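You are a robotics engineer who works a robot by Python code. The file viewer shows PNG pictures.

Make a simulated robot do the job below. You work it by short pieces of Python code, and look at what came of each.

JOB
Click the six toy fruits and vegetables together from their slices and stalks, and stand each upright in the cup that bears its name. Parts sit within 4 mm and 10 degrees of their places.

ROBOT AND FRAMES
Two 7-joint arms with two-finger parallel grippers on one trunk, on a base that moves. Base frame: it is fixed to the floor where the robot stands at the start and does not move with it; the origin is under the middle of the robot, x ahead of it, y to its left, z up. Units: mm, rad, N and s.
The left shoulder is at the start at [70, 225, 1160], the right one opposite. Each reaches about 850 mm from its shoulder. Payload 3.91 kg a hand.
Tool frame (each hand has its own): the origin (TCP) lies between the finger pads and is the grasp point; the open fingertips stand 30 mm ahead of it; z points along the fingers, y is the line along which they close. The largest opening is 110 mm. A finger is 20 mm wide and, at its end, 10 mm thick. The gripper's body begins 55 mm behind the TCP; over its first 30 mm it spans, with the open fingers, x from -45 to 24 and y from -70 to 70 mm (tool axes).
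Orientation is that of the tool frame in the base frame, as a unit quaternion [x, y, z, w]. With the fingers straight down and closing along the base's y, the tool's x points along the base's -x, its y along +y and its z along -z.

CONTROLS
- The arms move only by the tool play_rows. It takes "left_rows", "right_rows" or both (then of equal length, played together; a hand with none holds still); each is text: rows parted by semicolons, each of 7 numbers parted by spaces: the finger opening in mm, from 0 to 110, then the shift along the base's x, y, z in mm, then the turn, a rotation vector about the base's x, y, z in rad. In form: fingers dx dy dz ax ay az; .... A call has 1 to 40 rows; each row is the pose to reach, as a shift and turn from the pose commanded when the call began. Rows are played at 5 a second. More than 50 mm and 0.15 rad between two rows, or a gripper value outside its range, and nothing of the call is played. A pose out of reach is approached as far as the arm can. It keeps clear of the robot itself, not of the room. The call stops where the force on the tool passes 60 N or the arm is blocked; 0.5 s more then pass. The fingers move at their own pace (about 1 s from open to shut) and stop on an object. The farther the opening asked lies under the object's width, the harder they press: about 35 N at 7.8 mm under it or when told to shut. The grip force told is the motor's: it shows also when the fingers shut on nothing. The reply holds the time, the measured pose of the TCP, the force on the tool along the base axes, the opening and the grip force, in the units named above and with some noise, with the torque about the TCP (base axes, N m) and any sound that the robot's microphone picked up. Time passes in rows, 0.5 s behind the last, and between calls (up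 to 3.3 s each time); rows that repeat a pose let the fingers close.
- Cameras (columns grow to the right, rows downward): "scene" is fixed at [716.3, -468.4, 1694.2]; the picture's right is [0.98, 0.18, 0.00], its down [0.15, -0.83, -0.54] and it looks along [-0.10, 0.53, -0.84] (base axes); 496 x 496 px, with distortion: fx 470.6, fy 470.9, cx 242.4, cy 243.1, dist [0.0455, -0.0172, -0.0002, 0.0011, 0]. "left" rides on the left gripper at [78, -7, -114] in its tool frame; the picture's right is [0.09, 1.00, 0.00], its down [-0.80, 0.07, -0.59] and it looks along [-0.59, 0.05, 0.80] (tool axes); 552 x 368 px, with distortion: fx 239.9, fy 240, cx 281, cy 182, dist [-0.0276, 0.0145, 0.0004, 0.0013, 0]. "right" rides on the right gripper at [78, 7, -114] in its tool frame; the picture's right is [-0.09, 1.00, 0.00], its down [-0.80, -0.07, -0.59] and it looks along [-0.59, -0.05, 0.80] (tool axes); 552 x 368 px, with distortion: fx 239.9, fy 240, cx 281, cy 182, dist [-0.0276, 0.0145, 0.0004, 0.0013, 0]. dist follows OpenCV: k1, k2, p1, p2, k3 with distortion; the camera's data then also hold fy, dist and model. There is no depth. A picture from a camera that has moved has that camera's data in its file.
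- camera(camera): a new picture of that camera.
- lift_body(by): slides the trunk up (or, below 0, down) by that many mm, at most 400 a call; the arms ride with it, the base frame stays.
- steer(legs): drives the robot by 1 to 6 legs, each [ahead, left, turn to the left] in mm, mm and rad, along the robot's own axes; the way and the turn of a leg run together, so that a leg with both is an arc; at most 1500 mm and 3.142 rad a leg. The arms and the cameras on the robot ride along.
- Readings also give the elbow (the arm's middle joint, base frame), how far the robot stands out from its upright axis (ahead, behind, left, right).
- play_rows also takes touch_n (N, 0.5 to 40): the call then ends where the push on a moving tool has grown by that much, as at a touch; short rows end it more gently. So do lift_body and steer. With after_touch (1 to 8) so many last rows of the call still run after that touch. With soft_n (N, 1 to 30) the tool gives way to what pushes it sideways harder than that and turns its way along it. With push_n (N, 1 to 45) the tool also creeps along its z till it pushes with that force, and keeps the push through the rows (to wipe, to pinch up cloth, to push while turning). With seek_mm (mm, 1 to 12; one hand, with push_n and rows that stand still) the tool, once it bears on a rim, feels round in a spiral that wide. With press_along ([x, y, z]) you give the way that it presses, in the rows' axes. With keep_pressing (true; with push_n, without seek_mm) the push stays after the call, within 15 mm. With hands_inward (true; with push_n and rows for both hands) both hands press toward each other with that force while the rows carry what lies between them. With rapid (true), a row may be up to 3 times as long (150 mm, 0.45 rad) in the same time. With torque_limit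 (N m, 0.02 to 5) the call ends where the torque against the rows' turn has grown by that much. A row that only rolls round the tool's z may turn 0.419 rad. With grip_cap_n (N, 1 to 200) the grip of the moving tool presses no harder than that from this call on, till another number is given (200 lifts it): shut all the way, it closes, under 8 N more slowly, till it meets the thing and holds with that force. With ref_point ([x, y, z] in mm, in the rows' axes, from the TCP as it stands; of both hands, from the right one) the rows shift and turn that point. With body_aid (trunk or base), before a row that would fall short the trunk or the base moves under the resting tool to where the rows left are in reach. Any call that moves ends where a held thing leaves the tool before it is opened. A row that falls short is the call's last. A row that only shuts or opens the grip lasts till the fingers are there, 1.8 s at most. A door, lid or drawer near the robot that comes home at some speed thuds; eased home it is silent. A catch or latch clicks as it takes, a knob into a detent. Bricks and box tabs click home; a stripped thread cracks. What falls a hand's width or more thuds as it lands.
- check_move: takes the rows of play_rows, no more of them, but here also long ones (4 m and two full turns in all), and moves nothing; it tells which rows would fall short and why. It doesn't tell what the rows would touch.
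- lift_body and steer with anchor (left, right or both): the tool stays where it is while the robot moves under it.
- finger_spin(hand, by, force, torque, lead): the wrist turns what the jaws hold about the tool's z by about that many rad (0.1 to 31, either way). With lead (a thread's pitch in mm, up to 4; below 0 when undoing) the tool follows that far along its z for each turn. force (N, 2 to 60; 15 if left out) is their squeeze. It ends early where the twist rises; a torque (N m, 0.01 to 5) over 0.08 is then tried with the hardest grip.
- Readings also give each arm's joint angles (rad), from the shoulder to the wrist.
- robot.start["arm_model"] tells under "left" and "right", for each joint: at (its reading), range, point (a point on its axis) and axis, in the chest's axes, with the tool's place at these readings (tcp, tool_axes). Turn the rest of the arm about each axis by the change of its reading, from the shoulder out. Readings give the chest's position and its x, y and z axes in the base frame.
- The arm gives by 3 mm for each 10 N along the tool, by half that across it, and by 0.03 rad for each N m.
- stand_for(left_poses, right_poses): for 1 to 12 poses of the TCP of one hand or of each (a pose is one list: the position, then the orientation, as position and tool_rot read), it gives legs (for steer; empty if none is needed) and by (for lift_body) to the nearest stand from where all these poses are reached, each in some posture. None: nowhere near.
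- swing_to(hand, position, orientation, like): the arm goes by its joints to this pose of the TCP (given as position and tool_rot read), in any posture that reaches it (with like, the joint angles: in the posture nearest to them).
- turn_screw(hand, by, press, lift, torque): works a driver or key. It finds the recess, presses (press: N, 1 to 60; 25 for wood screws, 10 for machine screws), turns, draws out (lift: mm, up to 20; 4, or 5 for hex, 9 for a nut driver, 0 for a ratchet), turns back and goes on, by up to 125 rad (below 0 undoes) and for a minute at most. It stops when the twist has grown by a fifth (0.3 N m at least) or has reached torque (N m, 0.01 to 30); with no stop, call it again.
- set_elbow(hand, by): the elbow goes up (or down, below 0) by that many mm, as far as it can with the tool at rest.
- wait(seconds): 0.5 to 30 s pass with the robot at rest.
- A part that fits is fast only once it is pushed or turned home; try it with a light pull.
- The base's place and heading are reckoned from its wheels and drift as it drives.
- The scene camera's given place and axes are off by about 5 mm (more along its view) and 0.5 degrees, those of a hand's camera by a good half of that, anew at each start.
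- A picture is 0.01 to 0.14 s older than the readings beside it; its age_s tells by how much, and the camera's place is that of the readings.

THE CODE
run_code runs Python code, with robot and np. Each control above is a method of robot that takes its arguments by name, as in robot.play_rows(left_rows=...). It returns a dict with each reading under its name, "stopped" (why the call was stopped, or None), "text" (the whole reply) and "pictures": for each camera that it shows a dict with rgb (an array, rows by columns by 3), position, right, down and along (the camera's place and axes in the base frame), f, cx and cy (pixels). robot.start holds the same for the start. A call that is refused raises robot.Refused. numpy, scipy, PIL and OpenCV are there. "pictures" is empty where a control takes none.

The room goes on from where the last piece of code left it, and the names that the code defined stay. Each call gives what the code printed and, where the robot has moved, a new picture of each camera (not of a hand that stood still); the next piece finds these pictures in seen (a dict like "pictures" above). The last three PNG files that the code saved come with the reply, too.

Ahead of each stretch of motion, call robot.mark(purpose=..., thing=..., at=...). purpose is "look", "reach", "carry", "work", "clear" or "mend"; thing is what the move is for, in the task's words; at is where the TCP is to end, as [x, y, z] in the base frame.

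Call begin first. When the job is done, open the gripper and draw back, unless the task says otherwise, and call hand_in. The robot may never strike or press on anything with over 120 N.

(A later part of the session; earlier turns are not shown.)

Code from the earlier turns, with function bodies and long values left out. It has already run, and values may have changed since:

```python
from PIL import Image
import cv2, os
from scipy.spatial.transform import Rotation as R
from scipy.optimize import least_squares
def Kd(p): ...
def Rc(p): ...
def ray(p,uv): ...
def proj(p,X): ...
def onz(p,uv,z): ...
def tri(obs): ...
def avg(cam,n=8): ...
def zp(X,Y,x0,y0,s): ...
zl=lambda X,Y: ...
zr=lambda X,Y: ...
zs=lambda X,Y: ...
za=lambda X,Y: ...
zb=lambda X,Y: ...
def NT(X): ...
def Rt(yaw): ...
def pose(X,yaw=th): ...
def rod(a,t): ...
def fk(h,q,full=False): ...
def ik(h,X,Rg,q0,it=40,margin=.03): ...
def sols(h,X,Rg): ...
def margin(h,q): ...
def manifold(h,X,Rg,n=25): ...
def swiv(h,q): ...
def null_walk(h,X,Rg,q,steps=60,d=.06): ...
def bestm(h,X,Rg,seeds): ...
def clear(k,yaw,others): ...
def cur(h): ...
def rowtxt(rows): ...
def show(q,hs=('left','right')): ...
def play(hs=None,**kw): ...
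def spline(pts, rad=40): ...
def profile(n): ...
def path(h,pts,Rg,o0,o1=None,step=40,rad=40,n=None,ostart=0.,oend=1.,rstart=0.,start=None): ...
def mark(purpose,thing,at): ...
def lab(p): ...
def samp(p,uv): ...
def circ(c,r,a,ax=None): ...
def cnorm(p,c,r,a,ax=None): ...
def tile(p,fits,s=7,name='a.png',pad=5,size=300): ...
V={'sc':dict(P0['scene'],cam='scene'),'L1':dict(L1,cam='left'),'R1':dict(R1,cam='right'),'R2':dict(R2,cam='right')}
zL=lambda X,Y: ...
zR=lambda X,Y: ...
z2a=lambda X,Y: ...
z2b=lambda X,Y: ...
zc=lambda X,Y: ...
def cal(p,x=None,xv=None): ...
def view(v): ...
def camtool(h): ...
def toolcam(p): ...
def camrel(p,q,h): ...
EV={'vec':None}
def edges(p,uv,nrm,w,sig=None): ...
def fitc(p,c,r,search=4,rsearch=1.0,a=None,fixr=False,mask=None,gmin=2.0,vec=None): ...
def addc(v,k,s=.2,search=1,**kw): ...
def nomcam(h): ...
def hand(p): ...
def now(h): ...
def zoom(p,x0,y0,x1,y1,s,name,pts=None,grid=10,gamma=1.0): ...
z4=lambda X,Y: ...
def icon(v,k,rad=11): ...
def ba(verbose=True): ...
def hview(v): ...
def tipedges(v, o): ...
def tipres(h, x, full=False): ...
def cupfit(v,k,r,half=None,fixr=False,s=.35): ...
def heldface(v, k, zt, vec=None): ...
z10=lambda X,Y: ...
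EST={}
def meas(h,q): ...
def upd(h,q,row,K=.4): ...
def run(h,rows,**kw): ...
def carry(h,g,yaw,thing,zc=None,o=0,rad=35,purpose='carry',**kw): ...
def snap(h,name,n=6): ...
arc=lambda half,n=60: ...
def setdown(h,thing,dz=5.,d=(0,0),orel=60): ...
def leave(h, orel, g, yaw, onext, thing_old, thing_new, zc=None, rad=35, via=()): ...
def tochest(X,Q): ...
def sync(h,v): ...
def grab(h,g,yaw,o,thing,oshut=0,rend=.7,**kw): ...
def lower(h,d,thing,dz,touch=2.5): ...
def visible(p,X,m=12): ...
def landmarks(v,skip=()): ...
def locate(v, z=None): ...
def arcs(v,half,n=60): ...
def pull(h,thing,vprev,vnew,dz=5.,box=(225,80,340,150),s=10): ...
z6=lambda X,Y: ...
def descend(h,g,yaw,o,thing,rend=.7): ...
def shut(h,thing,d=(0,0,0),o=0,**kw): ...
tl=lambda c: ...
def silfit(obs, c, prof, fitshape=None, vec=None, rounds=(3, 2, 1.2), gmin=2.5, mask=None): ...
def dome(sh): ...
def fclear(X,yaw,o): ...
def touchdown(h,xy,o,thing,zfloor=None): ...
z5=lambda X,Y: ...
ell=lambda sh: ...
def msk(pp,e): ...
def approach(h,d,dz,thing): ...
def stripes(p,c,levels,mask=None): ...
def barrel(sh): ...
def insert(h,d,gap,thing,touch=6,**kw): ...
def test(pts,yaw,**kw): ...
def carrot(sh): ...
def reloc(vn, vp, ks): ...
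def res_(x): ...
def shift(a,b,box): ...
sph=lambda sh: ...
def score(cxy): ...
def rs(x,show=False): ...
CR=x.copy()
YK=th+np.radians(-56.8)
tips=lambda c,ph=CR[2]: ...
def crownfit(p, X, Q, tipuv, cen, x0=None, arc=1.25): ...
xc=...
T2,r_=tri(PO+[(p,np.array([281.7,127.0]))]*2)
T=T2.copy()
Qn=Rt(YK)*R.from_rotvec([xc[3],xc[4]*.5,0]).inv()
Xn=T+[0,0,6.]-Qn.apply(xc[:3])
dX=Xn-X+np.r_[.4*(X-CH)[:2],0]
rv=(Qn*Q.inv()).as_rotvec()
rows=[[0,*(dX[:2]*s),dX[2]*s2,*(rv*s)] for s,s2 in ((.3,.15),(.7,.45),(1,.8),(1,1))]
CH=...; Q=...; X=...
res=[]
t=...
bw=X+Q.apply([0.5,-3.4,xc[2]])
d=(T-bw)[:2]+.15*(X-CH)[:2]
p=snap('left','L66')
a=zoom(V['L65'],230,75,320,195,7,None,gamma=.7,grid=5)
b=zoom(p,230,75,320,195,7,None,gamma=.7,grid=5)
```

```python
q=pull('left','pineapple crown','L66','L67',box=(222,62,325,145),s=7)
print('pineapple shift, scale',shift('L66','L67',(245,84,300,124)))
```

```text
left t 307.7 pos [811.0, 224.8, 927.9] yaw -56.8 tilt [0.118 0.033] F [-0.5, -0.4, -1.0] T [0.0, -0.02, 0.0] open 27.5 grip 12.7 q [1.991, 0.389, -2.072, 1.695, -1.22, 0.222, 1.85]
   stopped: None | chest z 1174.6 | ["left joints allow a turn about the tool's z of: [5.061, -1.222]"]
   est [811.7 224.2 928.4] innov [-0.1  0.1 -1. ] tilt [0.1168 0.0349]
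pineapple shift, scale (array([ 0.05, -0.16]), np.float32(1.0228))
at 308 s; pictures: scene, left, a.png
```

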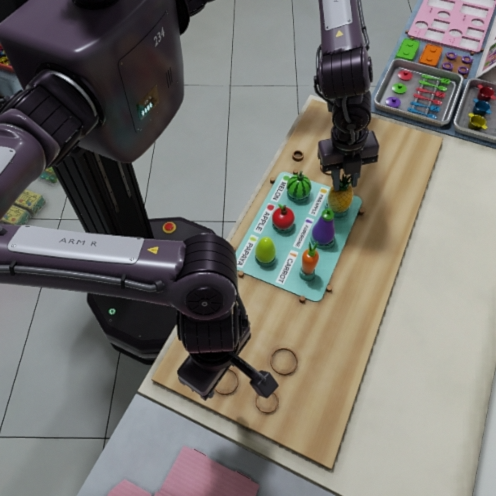

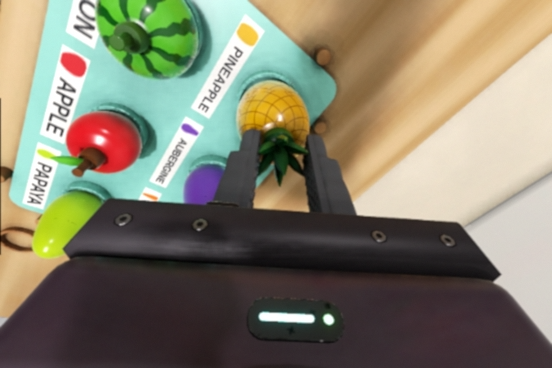

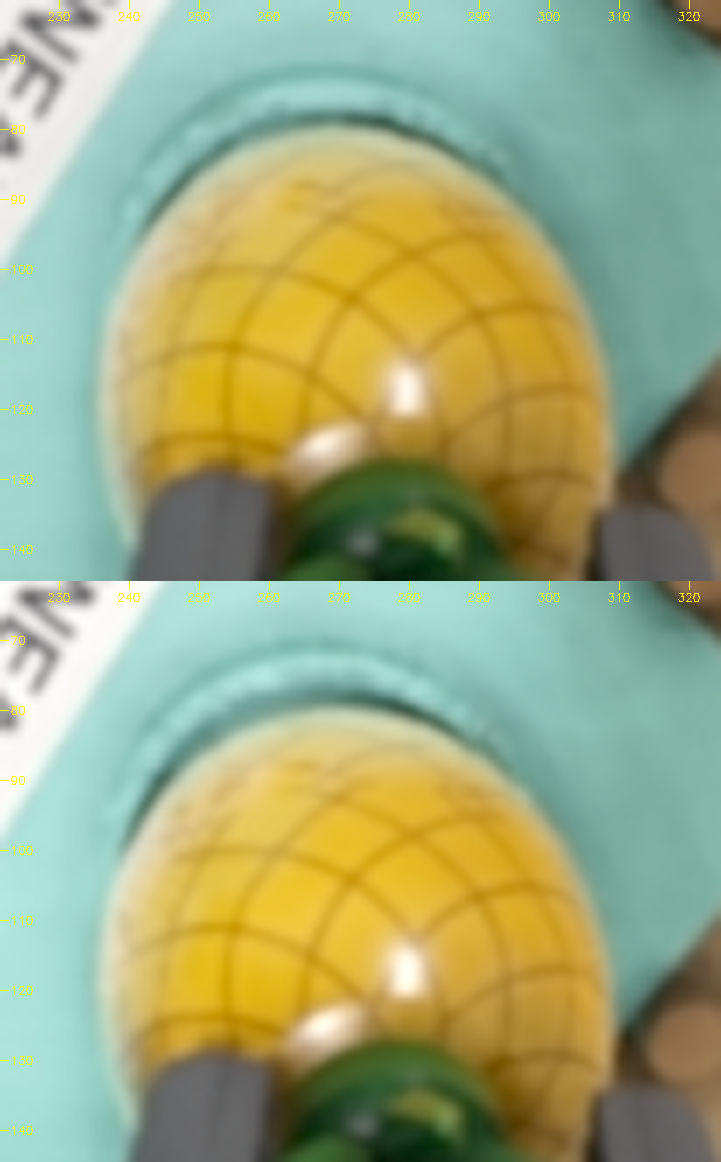

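```python
X=EST['left'][0];gL=np.array([790.,440,1010])
rows=path('left',[np.r_[X[:2],1000],gL],Rt(YK),52,rad=28,start=EST['left'],step=40,rstart=.2)
t=robot.check_move(left_rows=rowtxt(rows))['text'];print(t[-300:])
if 'every row' in t:
    setdown('left','pineapple',dz=5.,d=(0,0))
    X=EST['left'][0];mark('clear','pineapple',gL)
    run('left',[[52,0,0,0,0,0,0]]);X=EST['left'][0]
    rows=path('left',[np.r_[X[:2]-[3,1],1000],gL],Rt(YK),52,rad=28,start=EST['left'],step=40,rstart=.2)
    q=run('left',rows)
    ps=cal(dict(avg('scene',12),cam='scene'));V['sc7']=ps
    zoom(ps,225,155,375,310,8,'a.png',gamma=.85,grid=10)
    p=snap('left','L68');Image.fromarray(p['rgb']).resize((1104,736),Image.BICUBIC).save('b.png')
```

```text
every row is in reach
left t 308.7 pos [811.7, 226.6, 924.3] yaw -56.8 tilt [0.118 0.033] F [0.6, -0.2, 1.9] T [0.05, 0.03, 0.03] open 27.5 grip 13.1 q [1.983, 0.387, -2.073, 1.695, -1.216, 0.213, 1.852]
   stopped: None | chest z 1174.7 | ["left joints allow a turn about the tool's z of: [5.061, -1.222]"]
   est [811.9 224.6 923.6] innov [0.4 0.8 0.6] tilt [0.1169 0.0344]
left t 309.7 pos [812.0, 225.2, 923.7] yaw -56.9 tilt [0.116 0.034] F [1.0, -0.2, -0.1] T [0.05, 0.01, -0.01] open 51.4 grip 0.0 q [1.981, 0.386, -2.075, 1.693, -1.216, 0.213, 1.852]
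   stopped: None | chest z 1174.6 | ["left joints allow a turn about the tool's z of: [5.061, -1.222]"]
   est [811.9 224.6 923.4] innov [ 0.2  0.1 -0.7] tilt [0.1168 0.0346]
left t 312.5 pos [789.2, 439.6, 1009.0] yaw -56.7 tilt [ 0.    -0.003] F [-0.4, 0.2, -0.2] T [-0.02, -0.01, -0.06] open 51.4 grip 0.2 q [2.409, 1.028, -2.271, 1.967, -1.461, 0.386, 1.401]
   stopped: None | chest z 1174.2 | ["left joints allow a turn about the tool's z of: [4.363, -1.571]"]
   est [ 789.7  440.1 1009.5] innov [-0.7  0.3 -1.1] tilt [-0.0003 -0.0009]
at 313 s; pictures: scene, left, a.png, b.png
```

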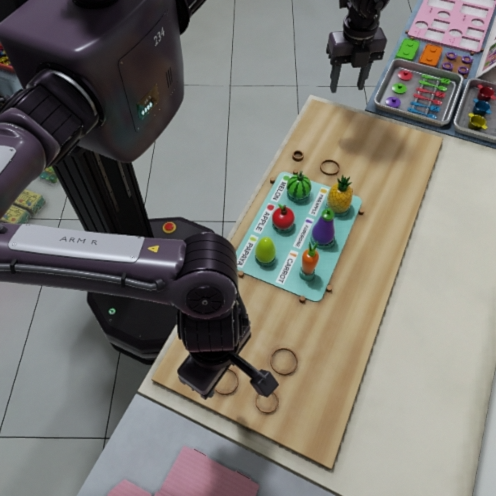

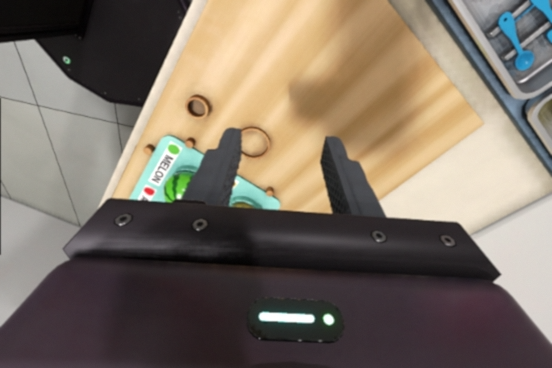

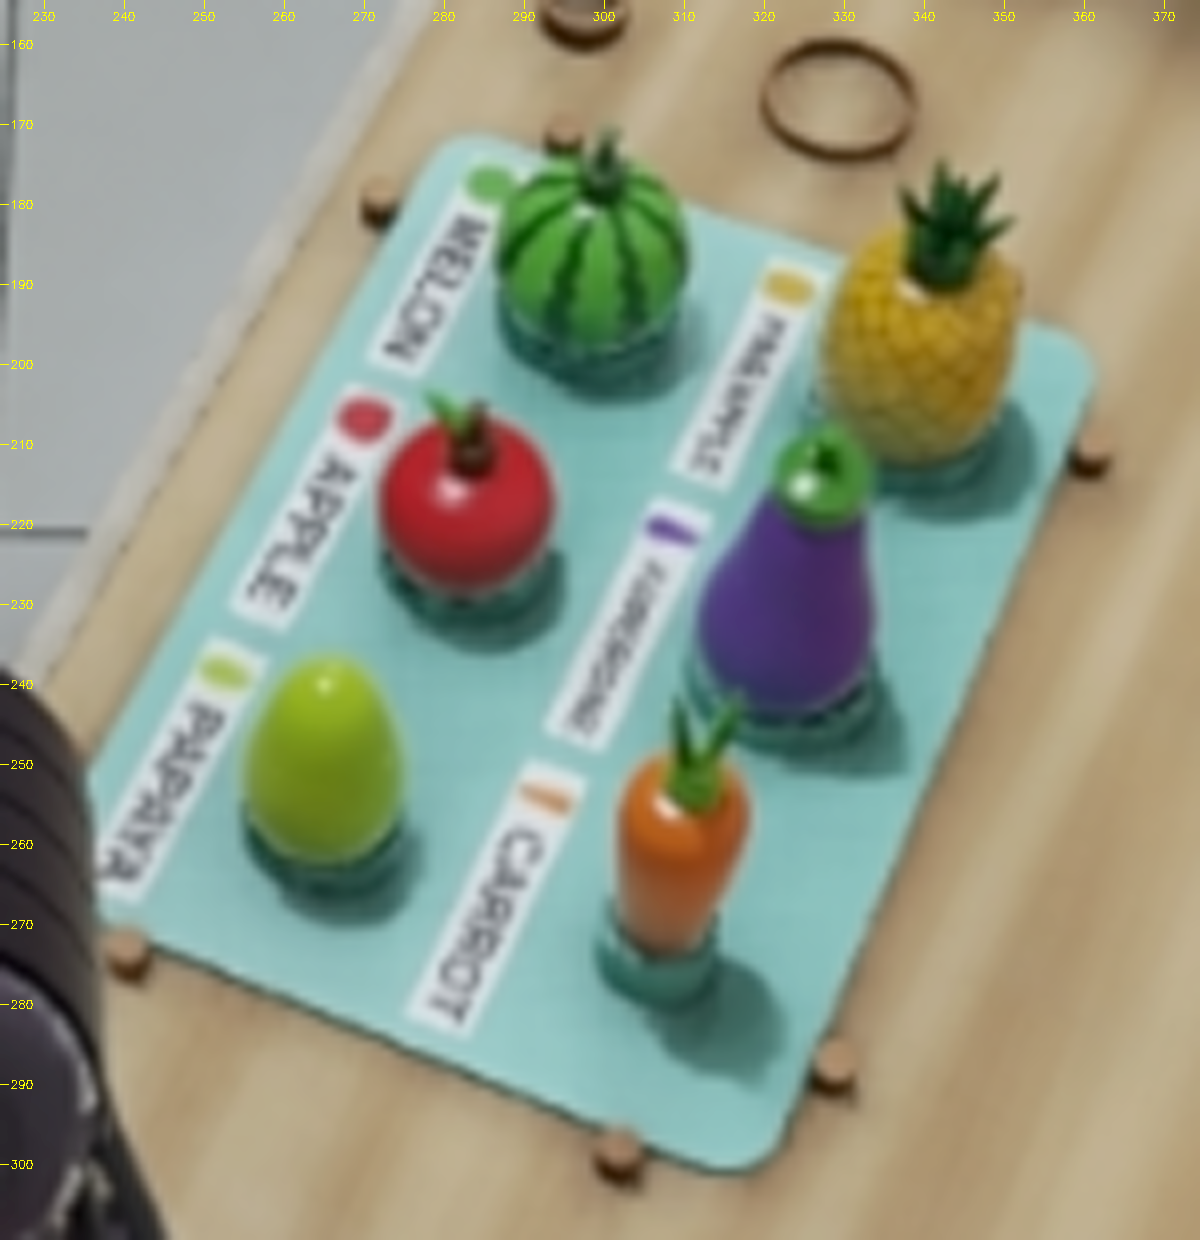

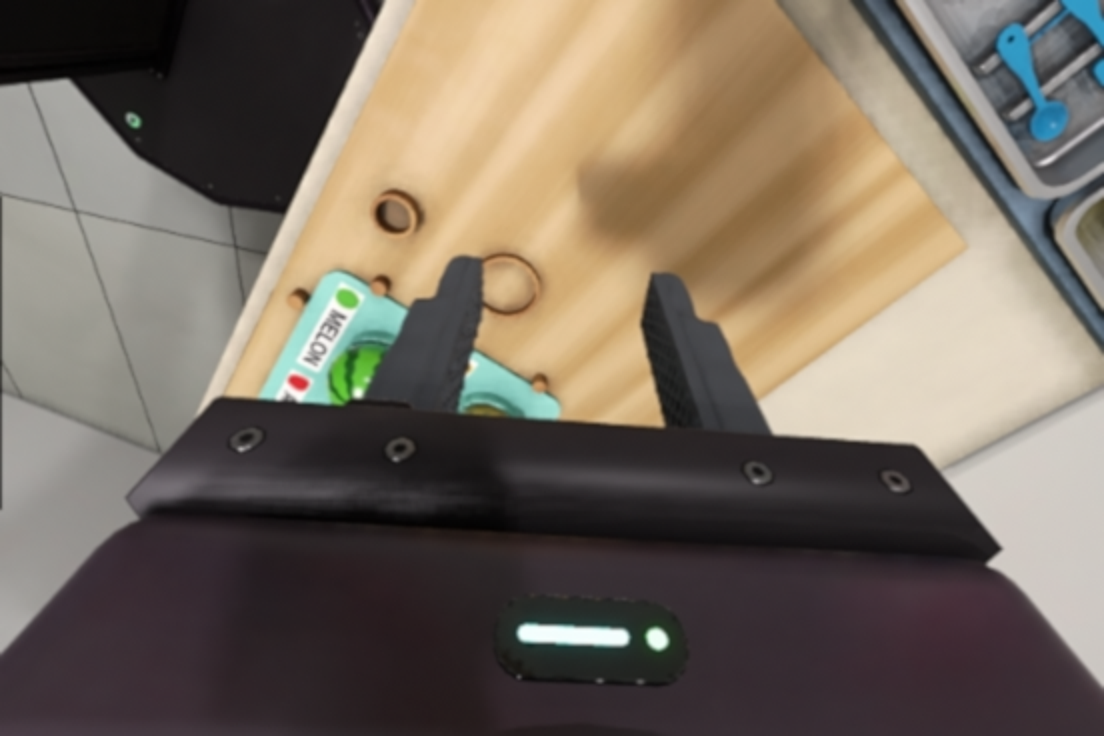

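```python
ps=V['sc7'];ims=[]
AX={'melon':((718.1,249.5),[843.3,872,894.3],29),'apple':((693.1,155.3),[842,863.5,886],25),'papaya':((668.5,60.1),[845,875,895],20),
'pineapple':((811.2,225.0),[850,887.5,926],26.5),'aubergine':((786.6,131.1),[848,909,925],25),'carrot':((761.7,36.3),[861,900,909],14.7)}
for k,(xy,zs,r_) in AX.items():
    P=np.array([[*xy,z] for z in zs]);uv=proj(ps,P);m=uv.mean(0)+[0,1];x0,y0=int(m[0])-22,int(m[1])-22
    im=np.array(zoom(ps,x0,y0,x0+44,y0+44,11,None,gamma=.8,grid=5)).copy()
    for u in uv: cv2.drawMarker(im,tuple(np.round((u-[x0,y0]+.5)*11-.5).astype(int).tolist()),(255,0,255),cv2.MARKER_CROSS,14,1)
    for u in proj(ps,circ(P[0],r_,np.linspace(0,6.28,30))): cv2.circle(im,tuple(np.round((u-[x0,y0]+.5)*11-.5).astype(int).tolist()),1,(255,255,255),-1)
    ims.append(im)
Image.fromarray(np.vstack([np.hstack(ims[:3]),np.hstack(ims[3:])])).save('a.png')
a=Image.fromarray(V['sc']['rgb']).resize((744,744),Image.BICUBIC);b=Image.fromarray(ps['rgb']).resize((744,744),Image.BICUBIC);Image.fromarray(np.hstack([a,b])).save('b.png')
print('mm per px',np.linalg.norm(ps['position']-[750,150,880])/ps['f'])
```

```text
mm per px 2.178153471785
at 313 s; pictures: a.png, b.png
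```

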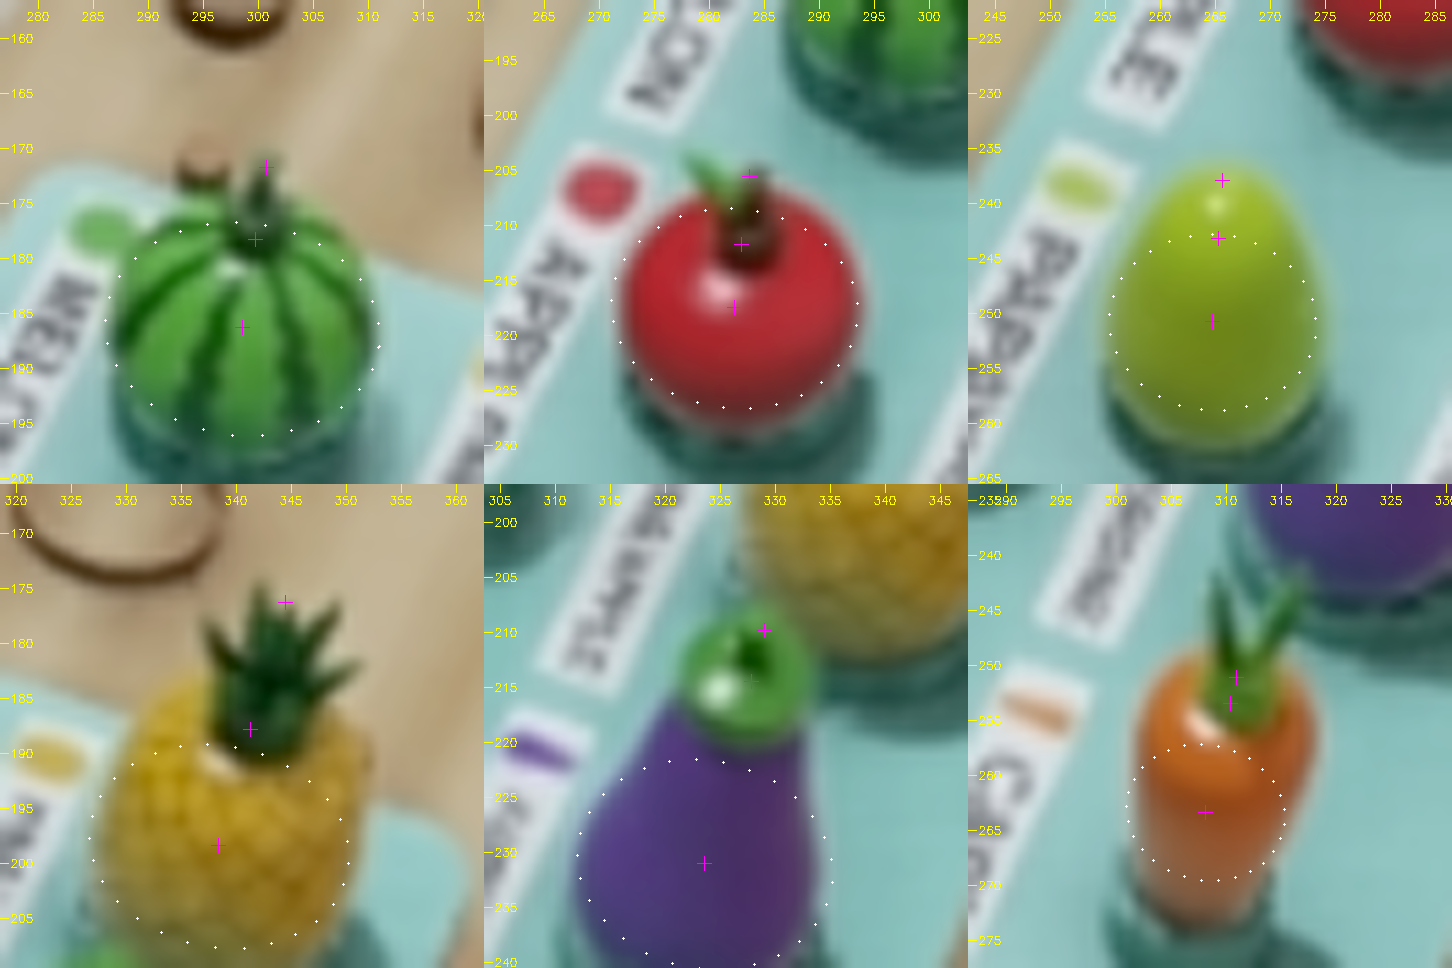

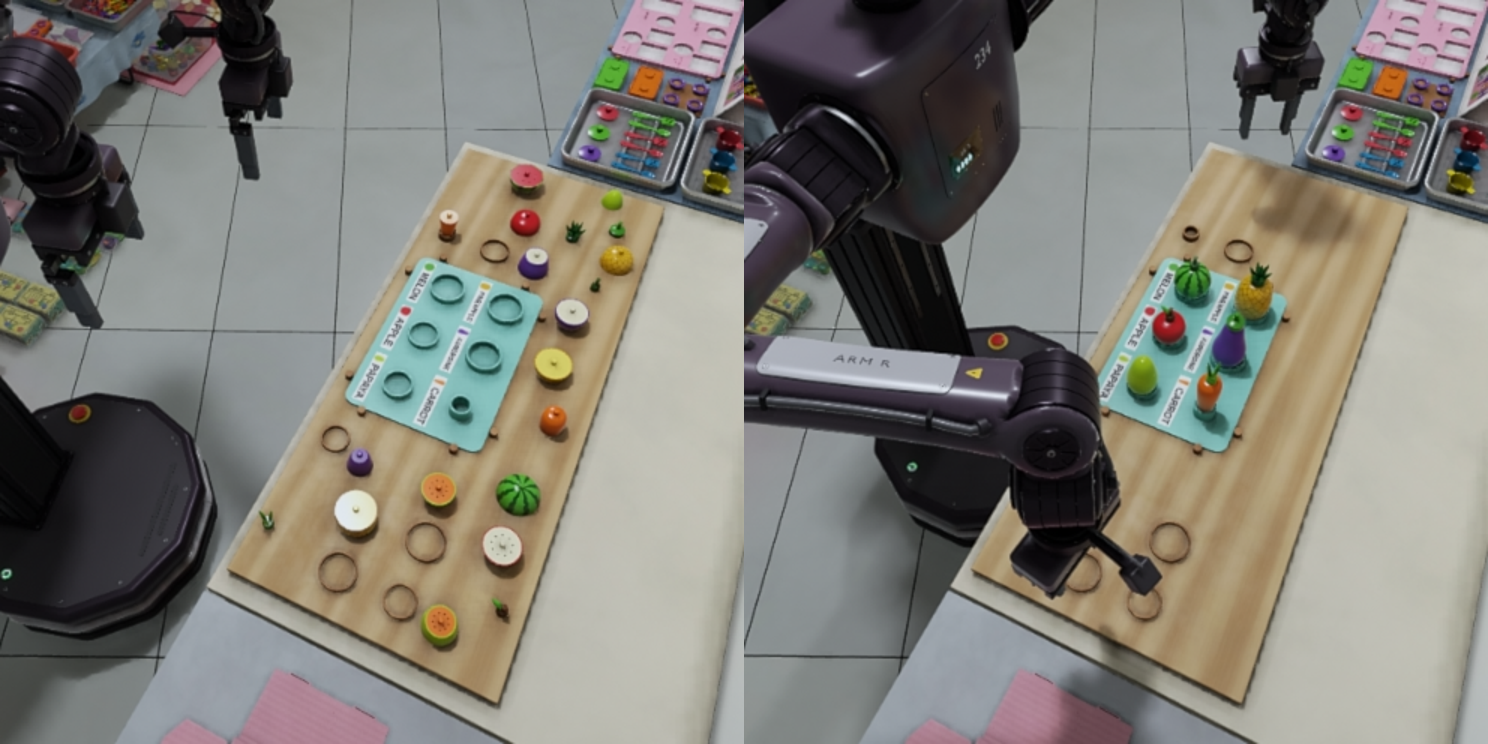

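Request:
hand_in()

```text
Handed in.
```

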